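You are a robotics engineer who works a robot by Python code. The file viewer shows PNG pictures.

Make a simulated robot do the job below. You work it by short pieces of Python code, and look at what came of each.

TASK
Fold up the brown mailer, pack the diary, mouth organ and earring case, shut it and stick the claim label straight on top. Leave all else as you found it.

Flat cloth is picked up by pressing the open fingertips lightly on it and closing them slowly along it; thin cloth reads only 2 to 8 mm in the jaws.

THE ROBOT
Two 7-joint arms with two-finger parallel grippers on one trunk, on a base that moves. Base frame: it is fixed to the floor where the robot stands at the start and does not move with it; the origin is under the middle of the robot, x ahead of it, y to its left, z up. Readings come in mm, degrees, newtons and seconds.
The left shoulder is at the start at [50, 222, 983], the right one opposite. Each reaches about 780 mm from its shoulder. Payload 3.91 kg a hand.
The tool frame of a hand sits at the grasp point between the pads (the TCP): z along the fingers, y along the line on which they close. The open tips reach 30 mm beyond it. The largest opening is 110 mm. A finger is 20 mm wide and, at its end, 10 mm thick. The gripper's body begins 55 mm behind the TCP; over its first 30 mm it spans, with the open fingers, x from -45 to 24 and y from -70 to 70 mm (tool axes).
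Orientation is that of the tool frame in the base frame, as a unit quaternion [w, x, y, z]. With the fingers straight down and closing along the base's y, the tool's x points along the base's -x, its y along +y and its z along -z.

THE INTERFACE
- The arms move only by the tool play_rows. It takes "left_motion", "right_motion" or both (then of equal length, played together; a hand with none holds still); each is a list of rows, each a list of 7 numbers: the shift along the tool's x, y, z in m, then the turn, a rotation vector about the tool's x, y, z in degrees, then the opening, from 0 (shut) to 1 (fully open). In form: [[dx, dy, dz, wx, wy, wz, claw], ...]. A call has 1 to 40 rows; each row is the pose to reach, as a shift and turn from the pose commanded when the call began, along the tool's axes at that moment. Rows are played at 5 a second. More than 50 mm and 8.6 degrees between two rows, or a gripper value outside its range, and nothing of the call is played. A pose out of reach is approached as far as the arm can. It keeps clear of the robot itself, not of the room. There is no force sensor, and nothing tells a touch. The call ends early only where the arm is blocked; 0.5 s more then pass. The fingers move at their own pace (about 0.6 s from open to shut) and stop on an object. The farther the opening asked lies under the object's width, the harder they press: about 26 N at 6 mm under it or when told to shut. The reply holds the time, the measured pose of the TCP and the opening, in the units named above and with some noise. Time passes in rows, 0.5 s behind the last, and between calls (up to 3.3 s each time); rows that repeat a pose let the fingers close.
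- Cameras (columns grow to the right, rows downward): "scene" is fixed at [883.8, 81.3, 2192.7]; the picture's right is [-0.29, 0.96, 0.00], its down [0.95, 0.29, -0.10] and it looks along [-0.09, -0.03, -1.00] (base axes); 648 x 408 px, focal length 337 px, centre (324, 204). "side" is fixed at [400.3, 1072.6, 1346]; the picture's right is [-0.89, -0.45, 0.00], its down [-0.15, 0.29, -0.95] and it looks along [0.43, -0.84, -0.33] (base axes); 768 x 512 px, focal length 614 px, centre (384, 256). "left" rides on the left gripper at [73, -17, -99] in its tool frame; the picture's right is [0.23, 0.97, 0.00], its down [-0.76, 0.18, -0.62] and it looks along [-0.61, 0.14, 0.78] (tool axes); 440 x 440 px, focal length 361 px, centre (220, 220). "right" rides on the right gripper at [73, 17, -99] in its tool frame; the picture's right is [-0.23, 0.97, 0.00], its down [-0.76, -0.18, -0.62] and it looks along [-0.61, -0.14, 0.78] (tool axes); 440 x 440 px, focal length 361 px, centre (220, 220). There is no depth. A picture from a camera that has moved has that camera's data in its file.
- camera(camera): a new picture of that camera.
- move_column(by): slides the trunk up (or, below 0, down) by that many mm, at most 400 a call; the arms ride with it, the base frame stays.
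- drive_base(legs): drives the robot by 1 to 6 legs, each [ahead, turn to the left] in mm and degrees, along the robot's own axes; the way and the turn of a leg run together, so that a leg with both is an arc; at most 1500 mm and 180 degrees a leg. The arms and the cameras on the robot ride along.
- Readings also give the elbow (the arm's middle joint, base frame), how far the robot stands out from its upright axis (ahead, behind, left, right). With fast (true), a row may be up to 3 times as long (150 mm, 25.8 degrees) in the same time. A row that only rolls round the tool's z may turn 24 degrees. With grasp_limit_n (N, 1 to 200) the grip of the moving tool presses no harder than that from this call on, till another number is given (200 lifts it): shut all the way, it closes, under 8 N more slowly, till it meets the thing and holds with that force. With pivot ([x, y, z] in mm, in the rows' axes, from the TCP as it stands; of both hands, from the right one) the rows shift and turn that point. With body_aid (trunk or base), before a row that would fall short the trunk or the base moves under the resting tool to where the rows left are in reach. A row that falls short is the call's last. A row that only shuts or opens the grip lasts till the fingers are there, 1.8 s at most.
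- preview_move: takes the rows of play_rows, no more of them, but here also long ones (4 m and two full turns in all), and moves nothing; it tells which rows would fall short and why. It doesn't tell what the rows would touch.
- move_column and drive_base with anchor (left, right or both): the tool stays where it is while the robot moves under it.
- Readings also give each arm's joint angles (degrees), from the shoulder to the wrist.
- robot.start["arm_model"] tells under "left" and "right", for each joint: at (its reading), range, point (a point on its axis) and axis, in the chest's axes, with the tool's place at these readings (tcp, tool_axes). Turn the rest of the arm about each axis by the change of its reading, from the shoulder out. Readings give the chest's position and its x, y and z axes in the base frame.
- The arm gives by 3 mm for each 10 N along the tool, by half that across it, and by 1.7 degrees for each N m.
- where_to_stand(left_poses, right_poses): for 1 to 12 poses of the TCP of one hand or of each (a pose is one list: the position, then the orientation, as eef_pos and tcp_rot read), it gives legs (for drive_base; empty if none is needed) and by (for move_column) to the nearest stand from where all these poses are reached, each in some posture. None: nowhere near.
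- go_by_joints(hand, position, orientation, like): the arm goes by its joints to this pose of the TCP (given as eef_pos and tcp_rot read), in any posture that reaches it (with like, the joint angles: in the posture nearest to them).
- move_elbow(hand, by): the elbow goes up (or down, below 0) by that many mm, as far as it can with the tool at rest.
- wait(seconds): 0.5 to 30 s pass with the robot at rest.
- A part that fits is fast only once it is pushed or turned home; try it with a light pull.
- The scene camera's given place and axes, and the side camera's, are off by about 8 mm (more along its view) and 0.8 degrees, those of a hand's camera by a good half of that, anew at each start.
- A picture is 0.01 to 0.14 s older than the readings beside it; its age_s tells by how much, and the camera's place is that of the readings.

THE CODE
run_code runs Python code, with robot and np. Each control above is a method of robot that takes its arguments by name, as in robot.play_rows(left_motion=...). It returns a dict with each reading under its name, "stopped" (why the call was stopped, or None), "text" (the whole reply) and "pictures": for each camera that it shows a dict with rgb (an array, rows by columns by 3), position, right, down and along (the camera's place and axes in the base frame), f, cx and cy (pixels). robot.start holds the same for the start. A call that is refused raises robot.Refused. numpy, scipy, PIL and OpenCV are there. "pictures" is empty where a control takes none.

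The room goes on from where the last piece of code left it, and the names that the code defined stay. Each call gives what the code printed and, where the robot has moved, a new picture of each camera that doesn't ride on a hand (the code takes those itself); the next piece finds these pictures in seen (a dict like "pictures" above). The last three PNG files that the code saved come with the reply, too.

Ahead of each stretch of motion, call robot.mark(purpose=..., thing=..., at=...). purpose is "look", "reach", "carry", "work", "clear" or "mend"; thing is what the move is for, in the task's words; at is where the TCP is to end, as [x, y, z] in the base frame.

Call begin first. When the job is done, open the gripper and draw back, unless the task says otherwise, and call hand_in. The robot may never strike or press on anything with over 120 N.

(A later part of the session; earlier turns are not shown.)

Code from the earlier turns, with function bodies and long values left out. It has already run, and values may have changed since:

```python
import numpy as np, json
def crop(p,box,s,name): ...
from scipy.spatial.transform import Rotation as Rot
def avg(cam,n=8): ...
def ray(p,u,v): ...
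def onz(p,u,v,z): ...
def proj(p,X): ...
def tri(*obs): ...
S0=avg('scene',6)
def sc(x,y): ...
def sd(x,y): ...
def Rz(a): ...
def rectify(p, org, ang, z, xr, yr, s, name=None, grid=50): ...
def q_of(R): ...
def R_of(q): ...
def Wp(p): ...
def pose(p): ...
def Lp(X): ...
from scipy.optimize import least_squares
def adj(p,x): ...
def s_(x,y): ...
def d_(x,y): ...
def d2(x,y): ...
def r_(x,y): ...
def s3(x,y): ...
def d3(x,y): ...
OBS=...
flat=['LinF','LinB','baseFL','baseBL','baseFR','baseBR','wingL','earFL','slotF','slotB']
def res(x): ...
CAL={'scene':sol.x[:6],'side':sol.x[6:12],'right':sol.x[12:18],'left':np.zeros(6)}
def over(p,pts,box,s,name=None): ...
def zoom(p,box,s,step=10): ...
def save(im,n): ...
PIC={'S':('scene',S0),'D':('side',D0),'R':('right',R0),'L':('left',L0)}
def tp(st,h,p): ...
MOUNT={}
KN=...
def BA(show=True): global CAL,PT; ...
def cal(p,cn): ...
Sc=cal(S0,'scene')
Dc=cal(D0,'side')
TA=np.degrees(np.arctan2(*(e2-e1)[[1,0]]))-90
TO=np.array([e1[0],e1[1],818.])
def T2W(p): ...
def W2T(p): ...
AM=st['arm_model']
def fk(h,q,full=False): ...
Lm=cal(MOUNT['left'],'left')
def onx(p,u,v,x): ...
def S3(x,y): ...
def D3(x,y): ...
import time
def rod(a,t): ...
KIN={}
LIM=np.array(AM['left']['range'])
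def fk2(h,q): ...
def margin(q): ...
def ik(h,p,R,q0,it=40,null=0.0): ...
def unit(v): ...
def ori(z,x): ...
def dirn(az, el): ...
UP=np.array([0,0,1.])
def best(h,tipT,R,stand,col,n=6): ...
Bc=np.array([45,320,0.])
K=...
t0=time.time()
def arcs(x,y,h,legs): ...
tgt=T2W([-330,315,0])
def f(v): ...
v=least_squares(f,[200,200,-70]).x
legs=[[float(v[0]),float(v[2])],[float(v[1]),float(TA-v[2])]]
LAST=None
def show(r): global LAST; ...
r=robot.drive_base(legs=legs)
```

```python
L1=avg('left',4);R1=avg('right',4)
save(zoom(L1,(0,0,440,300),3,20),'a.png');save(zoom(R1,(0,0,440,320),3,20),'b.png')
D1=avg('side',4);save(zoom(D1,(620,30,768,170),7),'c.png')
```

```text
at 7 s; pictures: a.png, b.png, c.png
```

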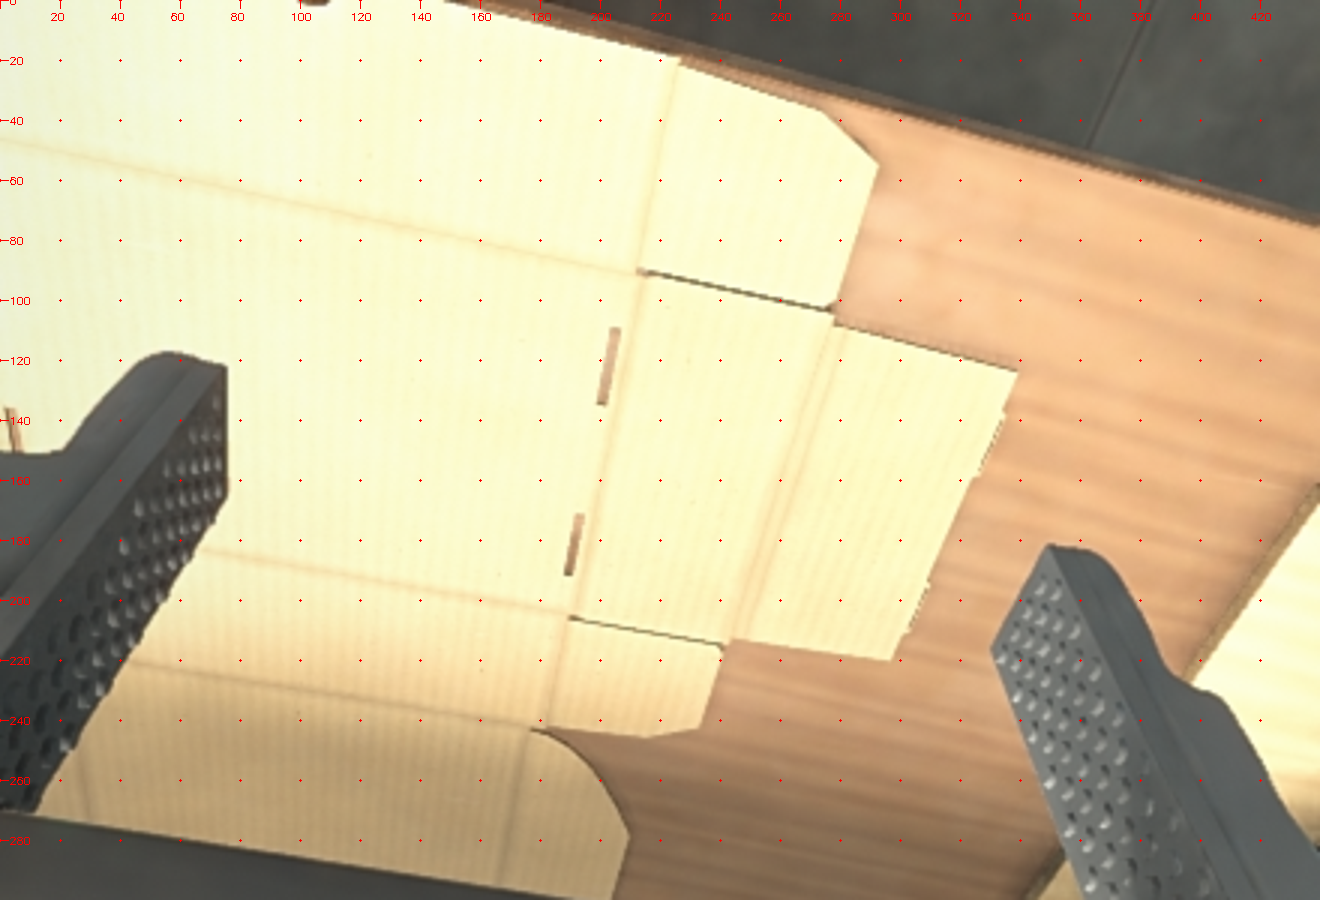

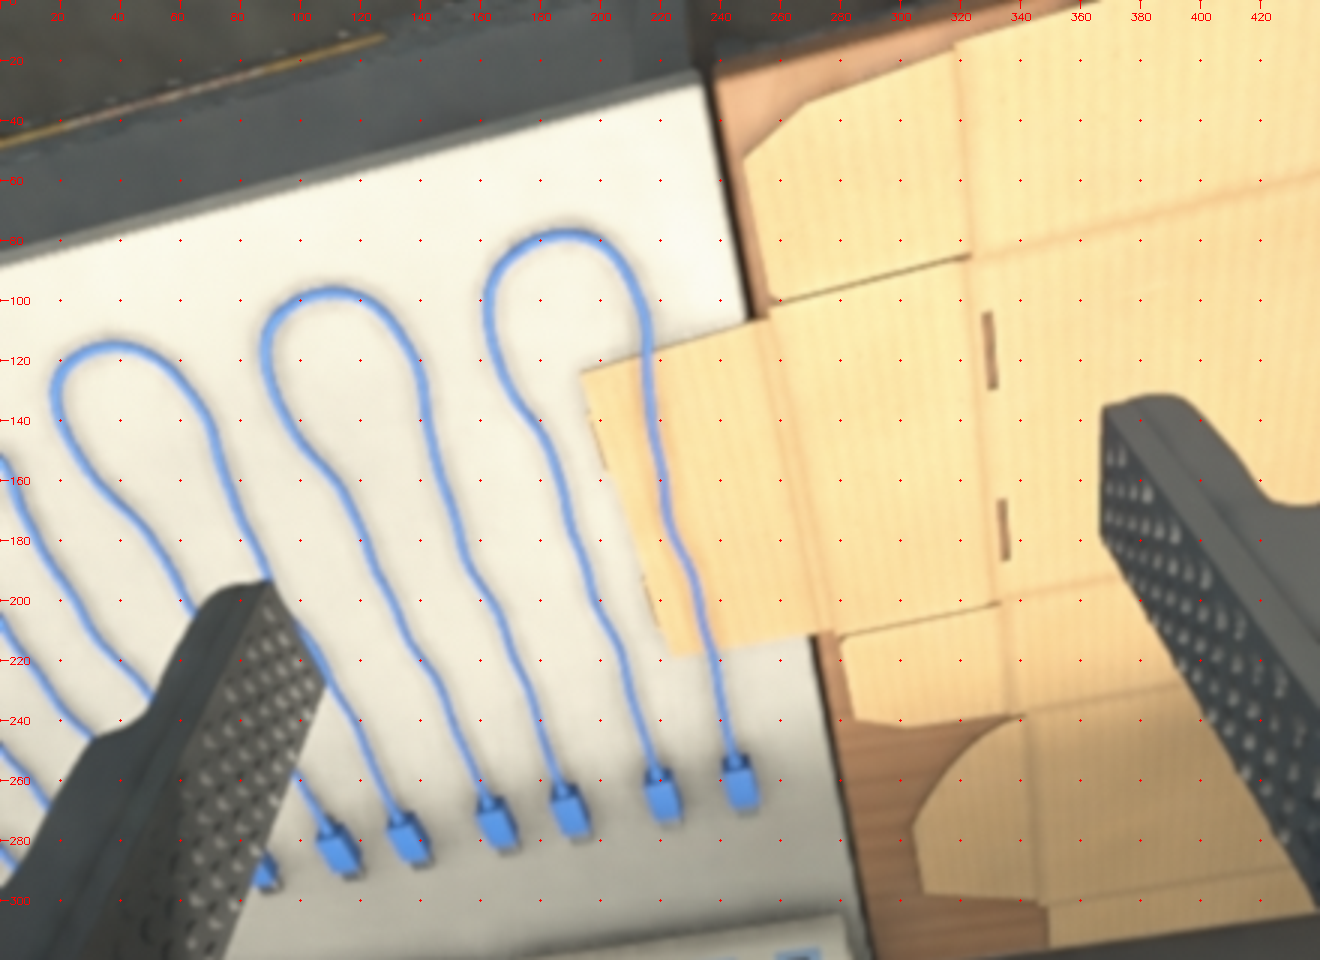

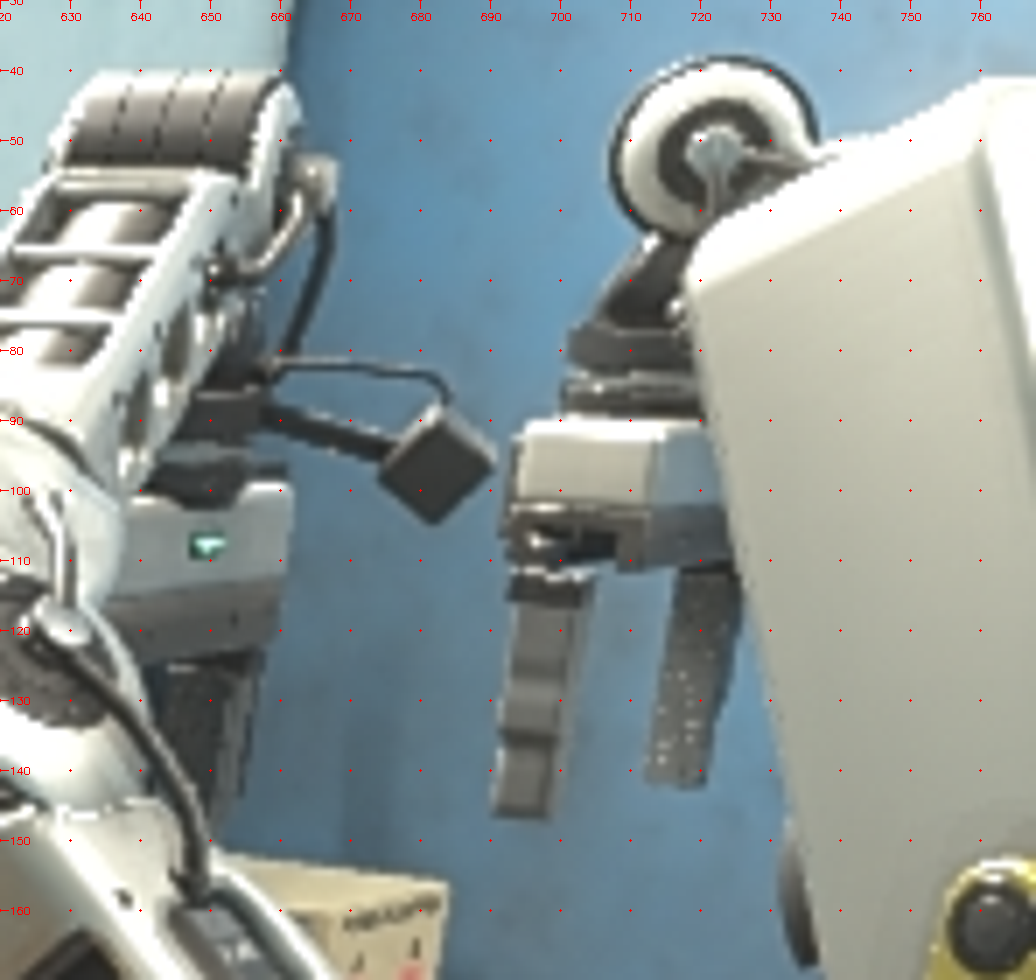

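```python
PIC['L1']=('left',L1);PIC['R1']=('right',R1)
for n,(x,y) in {'LinF':(1019,371),'LinB':(891,660),'baseFL':(641,271),'baseBL':(571,618),'slotF':(609,366),'slotB':(575,544),'earFL':(879,165)}.items(): OBS[n].append(('L1',x/3,y/3))
OBS['RinF']=[s_(352,97)];OBS['RinB']=[s_(213,256)];OBS['slotRF']=[s_(489,264),d_(779,247)];OBS['slotRB']=[s_(408,359),d_(661,218)];OBS['wingR']=[s_(115,570)]
OBS['slotRF'].append(('L1',12/3,440/3)) if False else None
for n,(x,y) in {'RinF':(581,372),'RinB':(673,657),'baseFR':(971,256),'baseBR':(1000,603),'slotRF':(989,351),'slotRB':(1004,530),'tc':(715,80),'wingR':(923,892)}.items(): OBS[n].append(('R1',x/3,y/3))
flat+=['RinF','RinB','slotRF','slotRB','wingR']
KN+=[('D',tp(LAST,'right',[-10,62,30]),690.3,146.5,1.),('D',tp(LAST,'right',[10,62,30]),698.3,146.8,1.),('D',tp(LAST,'right',[-10,-55,30]),712,141.8,1.),('D',tp(LAST,'right',[10,-55,30]),720,142.3,1.)]
BA(False);np.set_printoptions(precision=2);print(CAL);np.set_printoptions(precision=1)
for n in PT: print(n,W2T(PT[n]),[np.round(proj(adj(PIC[c][1],CAL[PIC[c][0]]),PT[n])-[u,v],1).tolist() for c,u,v in OBS[n]])
a=rectify(cal(L1,'left'),TO,TA,PT['baseFL'][2],(-10,420),(200,520),2.5,grid=20)
b=rectify(cal(R1,'right'),TO,TA,PT['baseFL'][2],(-10,420),(-100,200),2.5,grid=20)
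save(np.hstack([a,b]),'a.png')
```

```text
{'scene': array([-3.48, -5.21,  2.18,  0.55, -1.46, -0.89]), 'side': array([-3.7 ,  0.49, -7.49,  0.22, -0.19,  0.23]), 'right': array([-0.63, -8.75,  1.65, -0.39, -0.62,  0.08]), 'left': array([ 2.47, -2.32, -0.47, -0.45, -0.45, -0.61])}
LinF [ 81.  487.4   2.9] [[0.3, 0.1], [0.3, -0.1], [0.0, 0.2], [-0.0, 0.0]]
LinB [232.6 491.8   3.1] [[-0.4, 0.4], [-0.3, -0.5], [-0.5, -0.4], [0.4, -0.3]]
baseFL [ 77.5 331.2   2.9] [[-0.3, 0.1], [0.0, -0.4], [0.1, 0.1], [0.0, -0.2]]
baseBL [245.1 334.9   3. ] [[-0.1, 0.8], [0.4, -0.0], [0.1, 0.4], [-0.1, -0.3]]
baseFR [82.4 81.5  3.1] [[-0.2, 0.1], [0.4, -0.5], [0.7, -0.2], [-0.4, 0.1]]
baseBR [248.8  85.2   3.3] [[0.2, -0.1], [-0.5, 0.3], [-0.2, -0.1]]
wingL [446.5 395.5   3. ] [[0.1, 0.5], [0.3, -0.1]]
earFL [ 20.6 405.6   3. ] [[0.1, 0.2], [-0.4, 0.3], [0.3, -0.2]]
tc [ 2.4  0.2 -0.3] [[0.6, 0.1], [0.5, 0.1], [0.0, 0.2]]
slotF [117.5 326.9   3. ] [[0.3, 0.3], [-0.3, -0.3], [0.0, -0.0], [-0.1, -0.2]]
slotB [204.3 329.    3.1] [[0.0, 0.3], [0.1, 0.2], [0.2, -0.1], [-0.2, 0.0]]
tray1 [ 97.9 635.1   9.1] [[-0.1, 0.3], [0.9, 1.3], [-0.3, 1.1]]
tray2 [ 98.  934.9  10.7] [[0.0, 0.2], [0.1, 0.0]]
tray3 [512.  929.4  16. ] [[-0.5, -1.6], [-1.0, -0.1]]
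leg1 [ 126.7   26.1 -816.2] [[-2.3, -1.1], [-0.3, -2.6]]
leg2 [  29.9  -17.3 -825.6] [[-1.3, -0.5], [-0.2, -1.4]]
sh1 [ 125.6   32.8 -403.7] [[0.3, 0.2], [0.0, 0.3]]
sh2 [ 129.1   32.8 -608.3] [[0.3, 0.1], [0.0, 0.3]]
board [ 186.7  355.9 -393.5] [[-0.1, -0.1], [-0.0, -0.1]]
RinF [ 92.9 -74.2   3. ] [[0.1, -0.2], [0.0, 0.1]]
RinB [245.5 -71.5   3.1] [[-0.4, 0.0], [0.1, -0.2]]
slotRF [122.1  86.6   3.1] [[0.1, 0.2], [0.2, 0.1], [-0.0, 0.1]]
slotRB [209.1  89.1   3. ] [[0.2, -0.1], [0.3, 0.2], [0.1, 0.2]]
wingR [454.3  32.2   3. ] [[-0.1, -0.1], [0.1, -0.0]]
at 7 s; pictures: a.png
```

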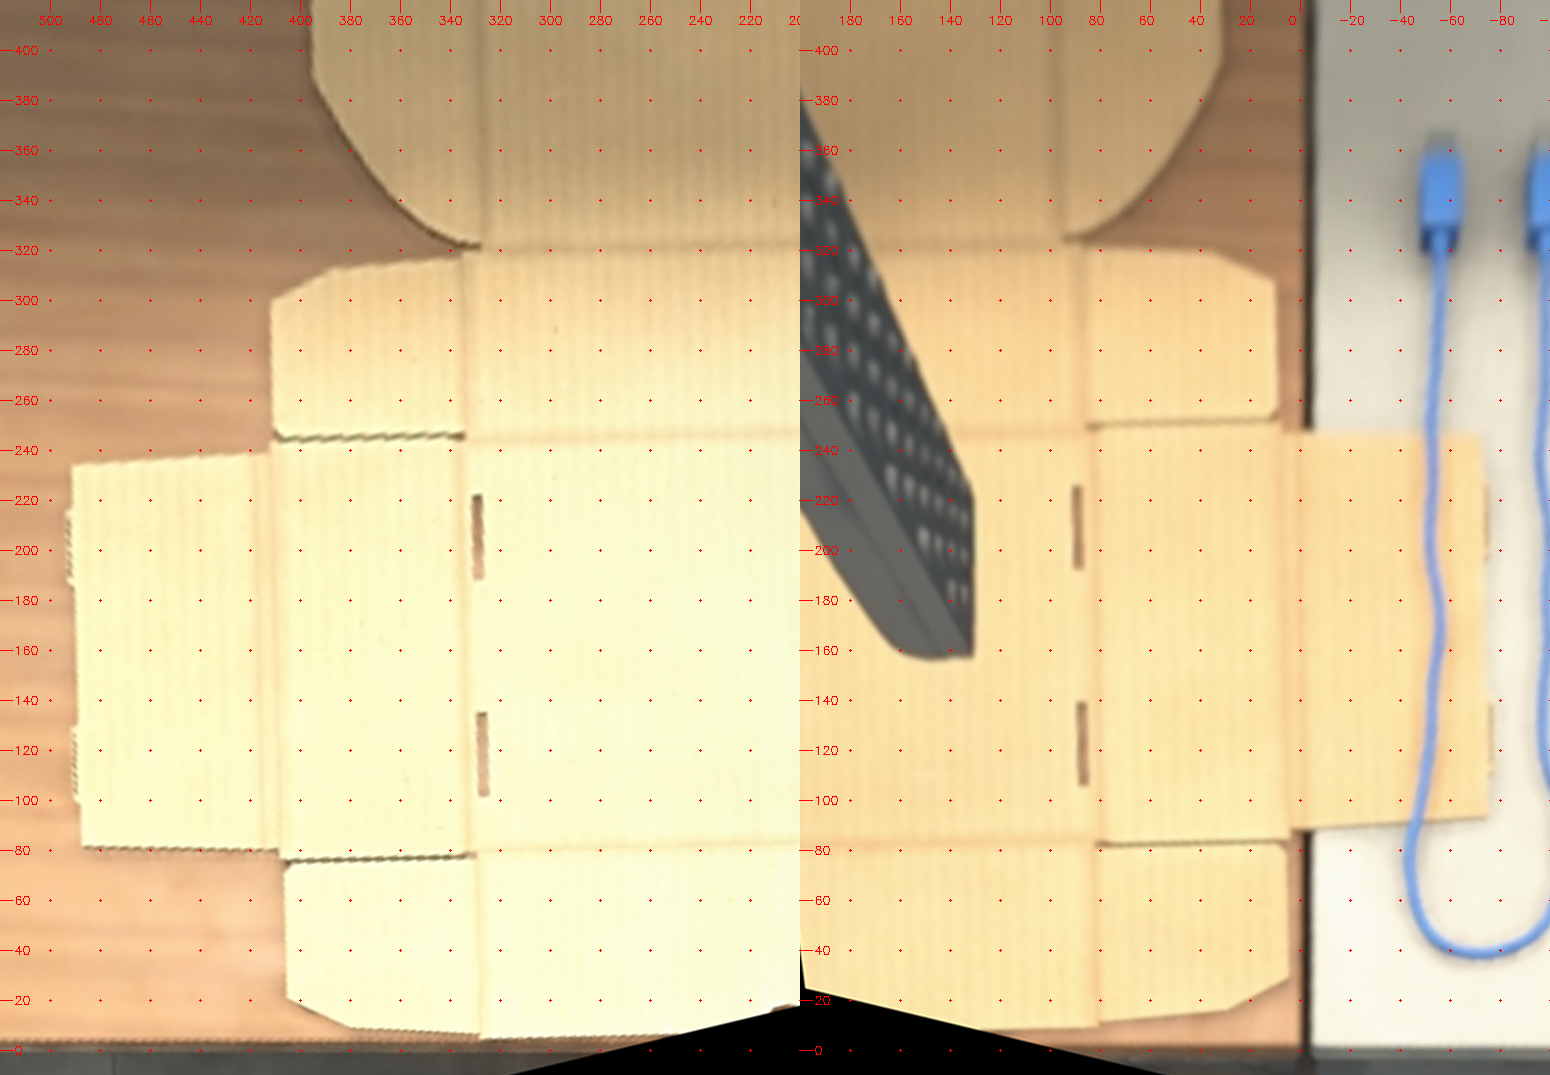

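```python
from scipy.interpolate import PchipInterpolator
RT=Rz(TA)
CMD={}
def sync(r,hs=('left','right')):
    for h in hs:
        R=RT.T@R_of(r[h+'_tcp_rot']);CMD[h]=dict(p=W2T(r[h+'_eef_pos'])+30*R[:,2],R=R,o=CMD[h]['o'] if h in CMD else 110.)
def ang(A,B): return np.degrees(np.linalg.norm(Rot.from_matrix(A.T@B).as_rotvec()))
def W(p=None,R=None,o=None,v=35,n=None): return dict(p=None if p is None else np.array(p,float),R=R,o=o,v=v,n=n)
def path(h,wps,start=None,w=7.0):
    cur=dict(start or CMD[h]);ts=[0];ps=[cur['p']];Rs=[cur['R']];os_=[cur['o']]
    for wp in wps:
        p=ps[-1] if wp['p'] is None else wp['p'];R=Rs[-1] if wp['R'] is None else wp['R'];o=os_[-1] if wp['o'] is None else wp['o']
        d=max(np.linalg.norm(p-ps[-1]),np.linalg.norm((p-30*R[:,2])-(ps[-1]-30*Rs[-1][:,2])))
        n=wp['n'] or max(1,int(np.ceil(max(d/wp['v'],ang(Rs[-1],R)/w)-0.15)))
        ts.append(ts[-1]+n);ps.append(p);Rs.append(R);os_.append(o)
    qs=[Rot.from_matrix(R).as_quat() for R in Rs]
    for i in range(1,len(qs)):
        if qs[i]@qs[i-1]<0: qs[i]=-qs[i]
    t=np.arange(1,ts[-1]+1)
    Pp=PchipInterpolator(ts,np.array(ps))(t);Q=PchipInterpolator(ts,np.array(qs))(t);O=np.interp(t,ts,os_)
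    out=[];prev=cur
    for p,q,o in zip(Pp,Q,O):
        s=dict(p=p,R=Rot.from_quat(q).as_matrix(),o=o)
        k=int(np.ceil(max(np.linalg.norm((p-30*s['R'][:,2])-(prev['p']-30*prev['R'][:,2]))/49,ang(prev['R'],s['R'])/8.5,1e-6)))
        for j in range(1,k):
            a=j/k;out.append(dict(p=prev['p']*(1-a)+p*a,R=prev['R']@Rot.from_rotvec(a*Rot.from_matrix(prev['R'].T@s['R']).as_rotvec()).as_matrix(),o=prev['o']*(1-a)+o*a))
        out.append(s);prev=s
    return out
def rows(h,seq):
    c=CMD[h];t0=c['p']-30*c['R'][:,2];o=[]
    for s in seq:
        d=c['R'].T@(s['p']-30*s['R'][:,2]-t0)/1000;w=np.degrees(Rot.from_matrix(c['R'].T@s['R']).as_rotvec())
        o.append([float(a) for a in (*d,*w,np.clip(s['o']/110,0,1))])
    return o
def pad(L,R):
    S={h:list(s) for h,s in(('left',L),('right',R)) if s};n=max(map(len,S.values()))
    for s in S.values(): s+=[s[-1]]*(n-len(s))
    return S,n
def prev(L=None,R=None):
    S,n=pad(L,R);k=int(np.ceil(n/40));idx=list(range(n-1,-1,-k))[::-1]
    r=robot.preview_move(**{h+'_motion':rows(h,[s[i] for i in idx]) for h,s in S.items()});print('preview',n,'rows:',r['text']);return r
def play(L=None,R=None,**kw):
    S,n=pad(L,R)
    for i in range(0,n,40):
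        r=robot.play_rows(**{h+'_motion':rows(h,s[i:i+40]) for h,s in S.items()},**kw)
        for h,s in S.items(): CMD[h]=dict(s[i:i+40][-1])
        extra=[l for l in r['text'].split('\n') if not l.startswith(('time_s','left_','right_','trunk travel','robot x','stands out','chest '))]
        if extra: print('TEXT',extra)
        if r['stopped']: print('STOPPED',r['stopped']);break
    show(r)
    for h in S:
        Rm=RT.T@R_of(r[h+'_tcp_rot']);print(' err',h,W2T(r[h+'_eef_pos'])+30*Rm[:,2]-CMD[h]['p'],round(ang(Rm,CMD[h]['R']),1))
    return r
def mark(purpose,thing,s): robot.mark(purpose=purpose,thing=thing,at=[round(float(a),1) for a in T2W(s['p']-30*s['R'][:,2])])
def chest(): return np.array(LAST['chest position']),np.array(LAST['chest axes']).T
def track(h,seq,q=None,every=4,null=0.15):
    c,Rc=chest();q=np.array(LAST[h+'_joint angles'] if q is None else q,float)
    for i,s in enumerate(seq):
        q,e=ik(h,Rc.T@(T2W(s['p']-30*s['R'][:,2])-c),Rc.T@RT@s['R'],q,10,null)
        if every and (i%every==every-1 or i==len(seq)-1 or e>3): print(' ',h,i,q.round(0),'m',round(margin(q)),'e',round(e,1))
    return q
sync(LAST)
mark('reach','brown mailer',CMD['right'])
r=robot.move_column(by=225,anchor='both');show(r);sync(r)
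VD=ori([0,0,-1],[-1,0,0])
Rr=path('right',[W([150,170,130],Rz(1.25)@VD,80),W([188,193,45],Rz(1.25)@VD,70)])
FL=ori(dirn(-25,33),-UP)
Ll=path('left',[W([-80,430,150],ori(dirn(-25,60),-UP),30),W([-140,430,10],FL,0)])
track('right',Rr);track('left',Ll);prev(Ll,Rr)
```

```text
left tipT [ 10.2 325.  286.2] z [0.0, 0.0, -1.0] x [-1.0, -0.0, -0.0] open 110.0 q [116, 19, -94, 108, -65, 87, -92]
right tipT [ -0.  -13.9 295.2] z [0.0, 0.0, -1.0] x [-1.0, -0.0, 0.0] open 109.9 q [-11, 114, 25, 121, -63, 89, -142]
t 10.8 stopped None chest [-329.2  314.4  388.2] [210.1, -230.8, -22.4] [-450.0, 32.0] [389.0, 293.0, 351.0, 564.0]
  right 3 [ -41.  136.   41.  113.  -62.   70. -132.] m 11 e 0.0
  right 7 [ -66.  147.   53.   96.  -70.   65. -127.] m 0 e 19.6
  right 8 [ -66.  147.   53.   92.  -70.   63. -127.] m 0 e 67.7
  right 9 [ -66.  147.   51.   88.  -70.   60. -128.] m 0 e 118.2
  right 10 [ -66.  147.   48.   85.  -69.   56. -130.] m 0 e 169.3
  right 11 [ -66.  147.   46.   82.  -68.   52. -131.] m 0 e 219.9
  left 3 [ 113.   42. -105.  144. -102.   74.  -89.] m 0 e 71.8
  left 4 [ 109.   48. -112.  144. -119.   75.  -87.] m 0 e 158.1
  left 5 [ 102.   54. -122.  144. -141.   80.  -85.] m 0 e 234.2
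  left 6 [  90.   53. -134.  144. -164.   87.  -81.] m 0 e 252.4
  left 7 [  91.   24. -147.  144. -164.   99.  -50.] m 0 e 205.8
  left 8 [  87.  -14. -147.  144. -164.  113.  -15.] m 0 e 151.8
  left 9 [  79.  -23. -147.  144. -164.  115.   -2.] m 0 e 198.9
  left 10 [  70.  -23. -147.  143. -164.  115.   -0.] m 0 e 246.0
preview 12 rows: left hand would fall short: row 4, 5, 6, 7, 8, 9, 10, 11, 12 (row 4: joint 4 at its end (1 is at the shoulder); short by 27.0 mm and 5.0 degrees; no clear posture reaches the last pose from here; it does with the base -100.0 mm ahead and 0.0 to the left; with body_aid the robot looks for a place from which the rows are in reach)
right hand would fall short: row 8, 9, 10, 11, 12 (row 8: joint 1, 2 at its end (1 is at the shoulder); short by 11.0 mm and 0.0 degrees; another posture of the arm reaches the last pose; with body_aid the robot looks for a place from which the rows are in reach)
at 11 s; pictures: scene, side
```

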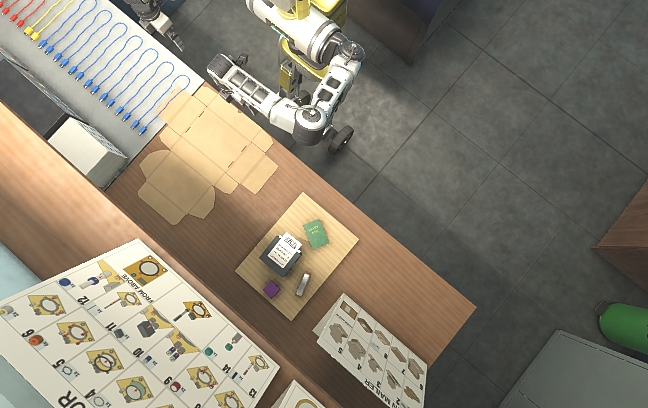

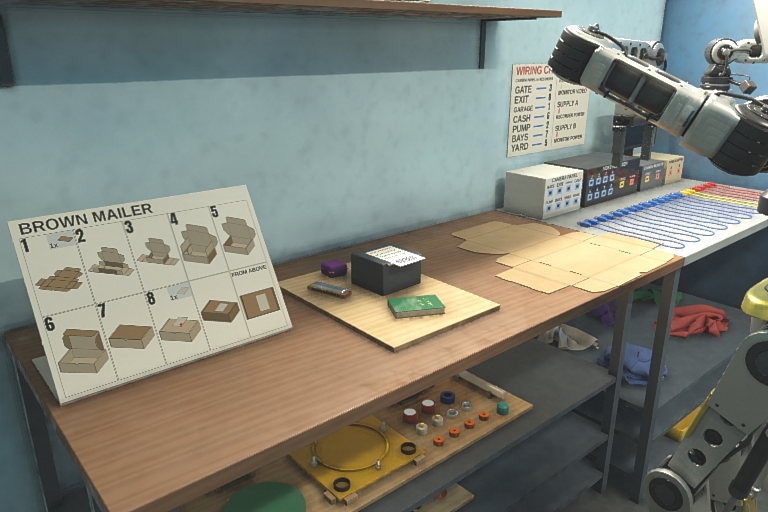

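```python
def qfor(h,s,seed,null=0.5):
    c,Rc=chest();return ik(h,Rc.T@(T2W(s['p']-30*s['R'][:,2])-c),Rc.T@RT@s['R'],seed,40,null)
def goj(h,s,like):
    r=robot.go_by_joints(hand=h,position=[float(a) for a in T2W(s['p']-30*s['R'][:,2])],orientation=q_of(RT@s['R']),like=[float(a) for a in like])
    show(r);CMD[h]=dict(p=s['p'],R=s['R'],o=CMD[h]['o']);return r
def wpose(s): return [float(a) for a in T2W(s['p']-30*s['R'][:,2])]+q_of(RT@s['R'])
def St(p,R,o=0): return dict(p=np.array(p,float),R=R,o=o)
for p,az,el in[([-45,390,-30],-20,55),([-45,390,-30],-25,45),([-60,390,-25],-25,45),([-45,490,-20],-30,25)]:
    s=St(p,ori(dirn(az,el),-UP));print(p,az,el,qfor('left',s,LAST['left_joint angles']),robot.where_to_stand(left_poses=[wpose(s)])['text'].replace('\n',' '))
s=St([188,193,80],Rz(1.25)@VD)
q,e=qfor('right',s,[60,30,-85,70,-110,80,-105]);print(q,e)
mark('reach','brown mailer',s)
goj('right',s,q)
R2=avg('right',4);save(zoom(R2,(0,0,440,320),3,20),'a.png')
```

```text
[-45, 390, -30] -20 55 (array([  74.2,   20.9, -140.9,  130.9, -164. ,   79.3,  -58.5]), np.float64(84.96871596927929)) legs: [] by: 0.0
[-45, 390, -30] -25 45 (array([  78.5,    7.2, -147. ,  131. , -164. ,   86.2,  -40.5]), np.float64(87.19245784614608)) legs: [] by: 0.0
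[-60, 390, -25] -25 45 (array([  79.7,    0.7, -147. ,  132.7, -164. ,   89.8,  -34.2]), np.float64(80.9274593766802)) legs: [[-75.0, 0.0]] by: 0.0
[-45, 490, -20] -30 25 (array([  26.2,   77.1, -116.5,  144. , -164. ,   72.4,  -83.2]), np.float64(576.5428904124421)) legs: [] by: 0.0
[  85.    24.9  -99.2   76.   -91.7   77.9 -129.6] 0.00010454434721295645
left tipT [ 11.5 324.5 288.1] z [0.0, 0.0, -1.0] x [-1.0, -0.0, -0.0] open 110.0 q [116, 19, -94, 108, -66, 87, -92]
right tipT [189.  192.3  79.6] z [-0.0, 0.0, -1.0] x [-1.0, -0.02, 0.0] open 109.9 q [84, 25, -98, 75, -93, 78, -130]
t 15.4 stopped None chest [-329.   312.8  393.6] [210.1, -230.8, -22.4] [-450.0, 32.0] [566.0, 293.0, 350.0, 395.0]
at 15 s; pictures: scene, side, a.png
```

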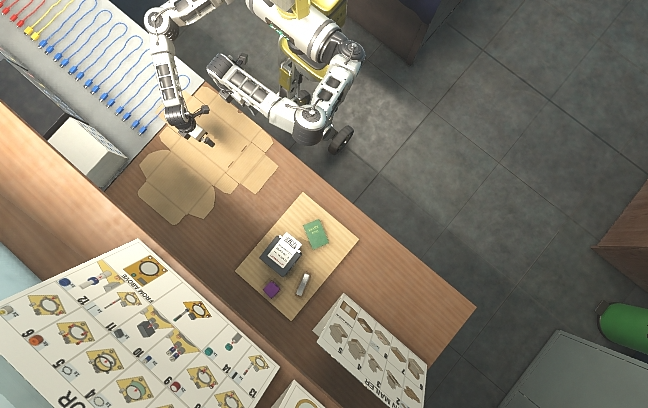

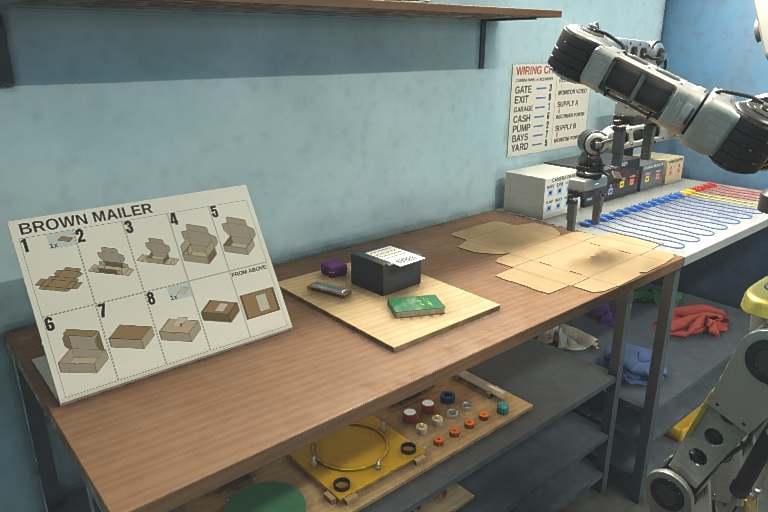

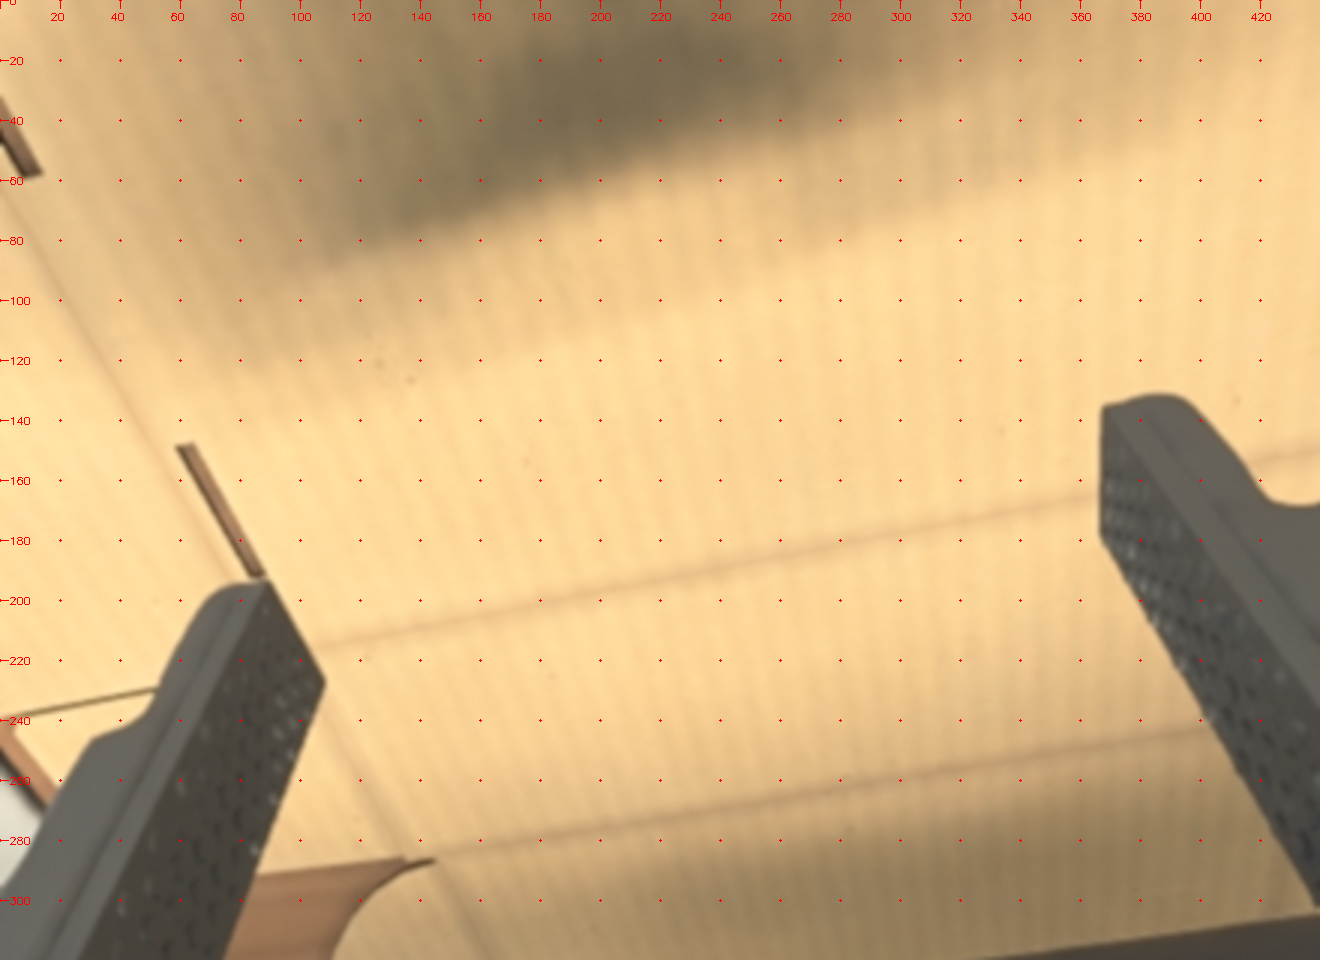

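```python
c2=cal(R2,'right');c1=cal(R1,'right')
for a,b in[((185,445),(1002,499)),((259,576),(1006,560)),((33,175),(992,389))]:
    X,e=tri((c2,a[0]/3,a[1]/3),(c1,b[0]/3,b[1]/3));print(W2T(X),e,W2T(onz(c2,a[0]/3,a[1]/3,821)))
print(W2T(onz(c2,176/3,446/3,821)),W2T(onz(c2,194/3,443/3,821)),W2T(onz(c2,181/3,446/3,821)))
SEEDS=[[20,40,-30,100,90,60,0],[20,40,-30,100,-90,60,0],[20,40,-30,100,0,-60,90],[20,40,-30,100,0,-60,-90],[20,40,-30,100,0,60,90],[20,40,-30,100,0,60,-90],[20,40,-60,100,120,-40,90],[20,40,-60,100,-120,-40,90]]
def sols(h,s,k=4):
    out=[]
    for sd in SEEDS:
        q,e=qfor(h,s,sd)
        if e<2 and all(np.abs(q-o).max()>25 for o in out): out.append(q)
    out.sort(key=lambda q:-margin(q))
    for q in out[:k]: print('    ',q.round(0),round(margin(q)))
    return out
for p,az,el,x in[([-45,390,-30],-20,55,-UP),([-45,390,-30],-20,55,UP),([-45,390,-30],-35,45,-UP),([-45,390,-30],-35,45,UP),([60,390,50],-35,40,-UP),([60,390,50],-35,40,UP),([-45,490,-20],-30,25,UP)]:
    print(p,az,el,x);sols('left',St(p,ori(dirn(az,el),x)))
for x in([0,1,0],[0,-1,0]):
    print(x);sols('left',St([5,340,3],ori([0,0,-1],x)))
```

```text
[192.2  89.3   1.4] [1.0, 1.0] [190.5  90.8   3. ]
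[225.8  89.8   0.9] [0.8, 0.8] [223.6  91.4   3. ]
[138.7  87.9   0.9] [1.2, 1.2] [137.3  89.9   3. ]
[190.3  88.9   3. ] [190.5  92.8   3. ] [190.6  89.9   3. ]
[-45, 390, -30] -20 55 [-0. -0. -1.]
     [  3.  38. -66. 129. -11. -73.  55.] 15
     [-21.  23. -40. 129. -13. -67.  28.] 15
[-45, 390, -30] -20 55 [0. 0. 1.]
     [  10.   40.  -74.  129.  -10.  -74. -118.] 15
     [-40. -14. -17. 129. -10. -58. 161.] 9
[-45, 390, -30] -35 45 [-0. -0. -1.]
     [  1.  49. -67. 128. -16. -49.  52.] 16
     [-28.  29. -33. 128.  -1. -44.  10.] 16
     [  34.   50. -103.  128.  158.   56. -102.] 6
     [ -41.   -7.   -8.  128. -162.   51.  136.] 2
[-45, 390, -30] -35 45 [0. 0. 1.]
     [  10.   50.  -77.  128.  -18.  -51. -120.] 16
     [-40.   1. -13. 128.  15. -49. 147.] 16
     [ 27.  51. -96. 128. 159.  55.  73.] 5
     [ -41.   -4.  -10.  128. -163.   50.  -40.] 1
[60, 390, 50] -35 40 [-0. -0. -1.]
     [ 44.  53. -89. 129.   1. -50.  65.] 15
     [ 21.  49. -63. 129.   7. -51.  45.] 15
     [ -7.  27. -29. 129.  16. -57.   6.] 15
     [ -18.   -1.  -10.  129. -162.   67.  152.] 2
[60, 390, 50] -35 40 [0. 0. 1.]
     [  34.   52.  -78.  129.    3.  -50. -124.] 15
     [-18.  -2. -10. 129.  18. -67. 151.] 15
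     [ -12.   17.  -21.  129. -163.   61.   -7.] 1
[-45, 490, -20] -30 25 [0. 0. 1.]
     [-29.  59. -42. 119.  97.  26. 113.] 25
     [-23.  62. -49. 119. -82. -30. -65.] 25
     [-46.  39. -15. 119.  82.   2. 115.] 20
     [ -46.   38.  -14.  119. -111.   -1.  -53.] 20
[0, 1, 0]
     [  69.   21. -101.  106.   65.  -79.   -0.] 36
     [  41.   18.  -70.  106. -135.  102.  164.] 8
[0, -1, 0]
     [  71.   20. -103.  106. -113.   77.    1.] 38
     [  35.   16.  -64.  106.   40. -105.  160.] 10
at 15 s; pictures: none, as the robot has not moved
```

```python
def Rx(a): return Rot.from_euler('x',a,degrees=True).as_matrix()
def Ry(a): return Rot.from_euler('y',a,degrees=True).as_matrix()
VY=ori([0,0,-1],[0,-1,0])
FW=Ry(-25)@Rx(-22)@VY;print(FW)
Ll=path('left',[W([-50,400,130],Ry(-12)@Rx(-15)@Rz(-25)@VY,30),W([-62,400,40],FW,0)])
Rr=path('right',[W([188,193,10],None,70,n=8),W([188,193,-1],n=4)])
q=track('left',Ll);track('left',path('left',[W([-45,395,-25]),W([-20,395,30]),W([50,395,52])],Ll[-1]),q)
prev(Ll,Rr)
```

```text
[[-0.2 -0.9  0.4]
 [-0.9  0.  -0.4]
 [ 0.3 -0.4 -0.8]]
  left 3 [ 116.   31. -102.  127.  -74.   74.  -59.] m 17 e 0.0
  left 7 [ 107.   42. -110.  142.  -99.   64.  -26.] m 2 e 0.0
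  left 8 [ 103.   44. -112.  144. -109.   64.  -17.] m 0 e 6.1
  left 9 [  97.   45. -114.  144. -119.   64.   -9.] m 0 e 23.8
  left 10 [  90.   47. -115.  144. -130.   64.   -2.] m 0 e 34.9
  left 11 [  82.   49. -116.  144. -143.   65.    5.] m 0 e 37.0
  left 12 [  72.   51. -116.  144. -156.   65.   10.] m 0 e 25.4
  left 13 [  58.   53. -111.  144. -164.   64.   13.] m 0 e 33.7
  left 0 [  46.   52. -104.  135. -164.   59.    9.] m 0 e 60.8
  left 1 [  39.   51.  -97.  131. -164.   57.    3.] m 0 e 54.7
  left 2 [  39.   52.  -92.  133. -164.   59.   -1.] m 0 e 20.4
  left 3 [  42.   53.  -88.  136. -160.   62.   -4.] m 4 e 0.0
  left 5 [  51.   51.  -83.  128. -144.   59.  -12.] m 16 e 0.0
preview 14 rows: left hand would fall short: row 10, 11, 12, 13, 14 (row 10: joint 4 at its end (1 is at the shoulder); short by 20.0 mm and 6.0 degrees; the last pose is in reach with the trunk moved by -350.0 mm; with body_aid the robot looks for a place from which the rows are in reach)
at 15 s; pictures: scene, side
```

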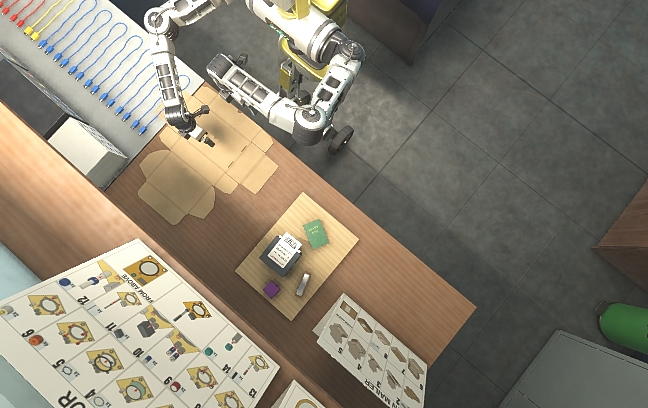

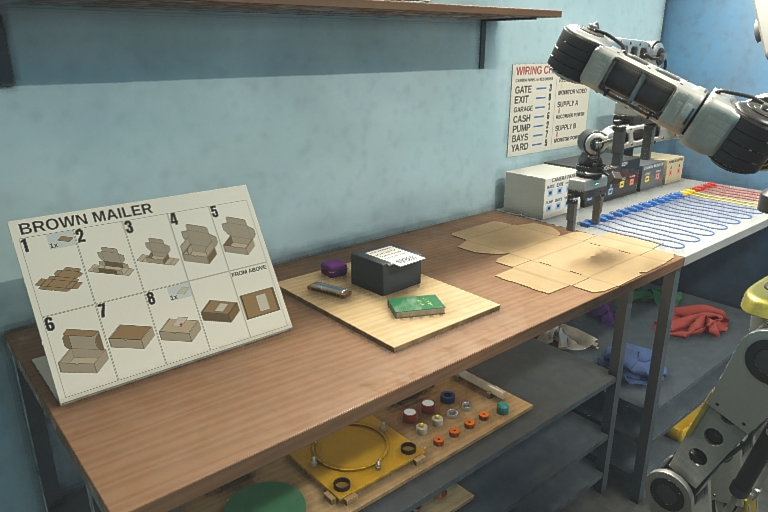

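```python
BP=dict(c=np.array([163.3,208.2,1.2]),yaw=1.3,tilt=0.)
o=T2W([163.3,208.2,0])
a=rectify(cal(L1,'left'),o,TA+1.3,821,(-170,300),(60,300),3,grid=10)[::1]
b=rectify(cal(S0,'scene'),o,TA+1.3,821,(-70,400),(-200,200),3,grid=20)
a=rectify(cal(L1,'left'),o,TA+1.3,821,(-170,250),(60,300),3,grid=20)
b=rectify(cal(R1,'right'),o,TA+1.3,821,(-20,400),(-300,-60),3,grid=20)
save(np.hstack([a,b]),'a.png')
save(rectify(cal(S0,'scene'),o,TA+1.3,821,(140,400),(-200,200),3,grid=20),'b.png')
```

```text
at 15 s; pictures: a.png, b.png
```

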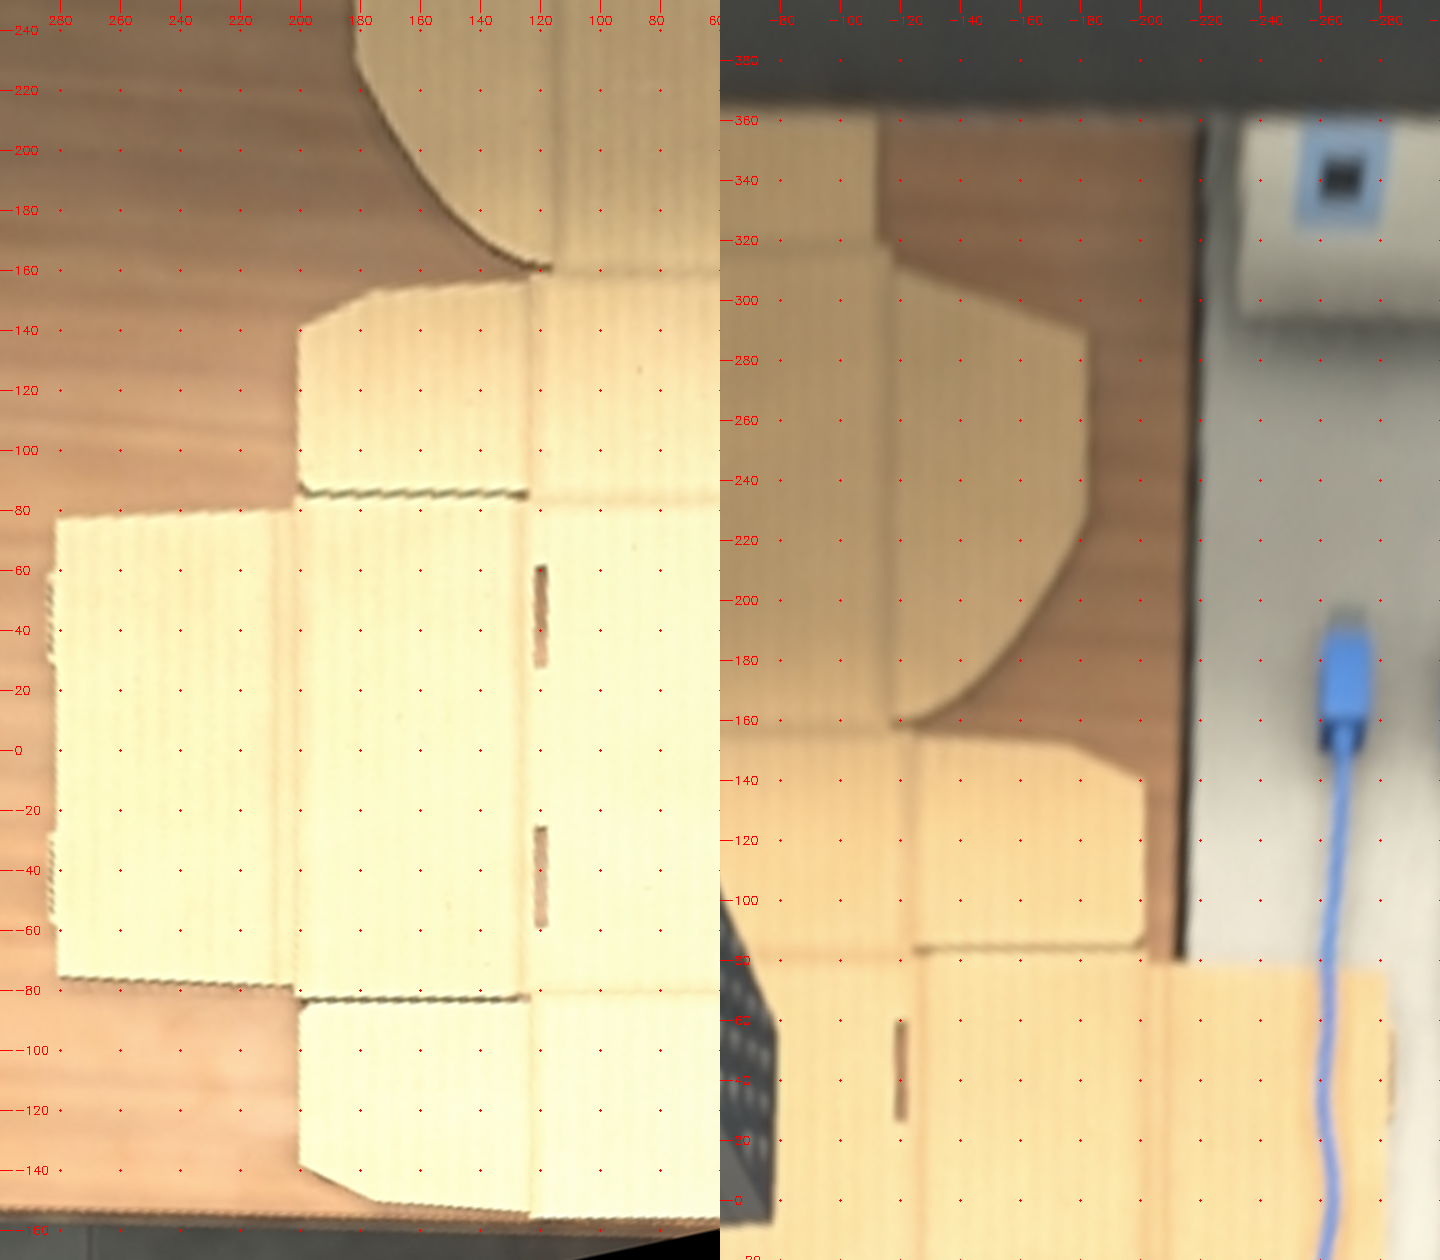

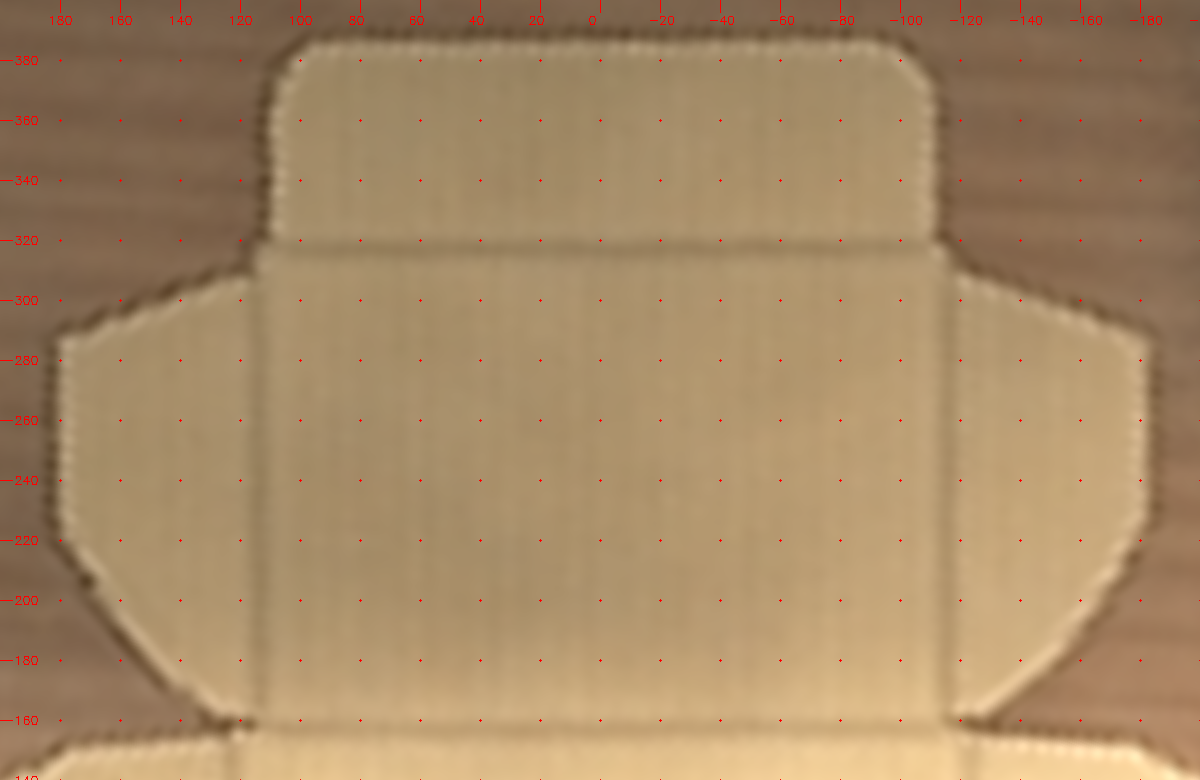

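```python
from matplotlib.path import Path as MPath
```

```text
Traceback (most recent call last):
  File "code21", line 2, in <module>
    from matplotlib.path import Path as MPath
ModuleNotFoundError: No module named 'matplotlib'
at 15 s; pictures: none, as the robot has not moved
```

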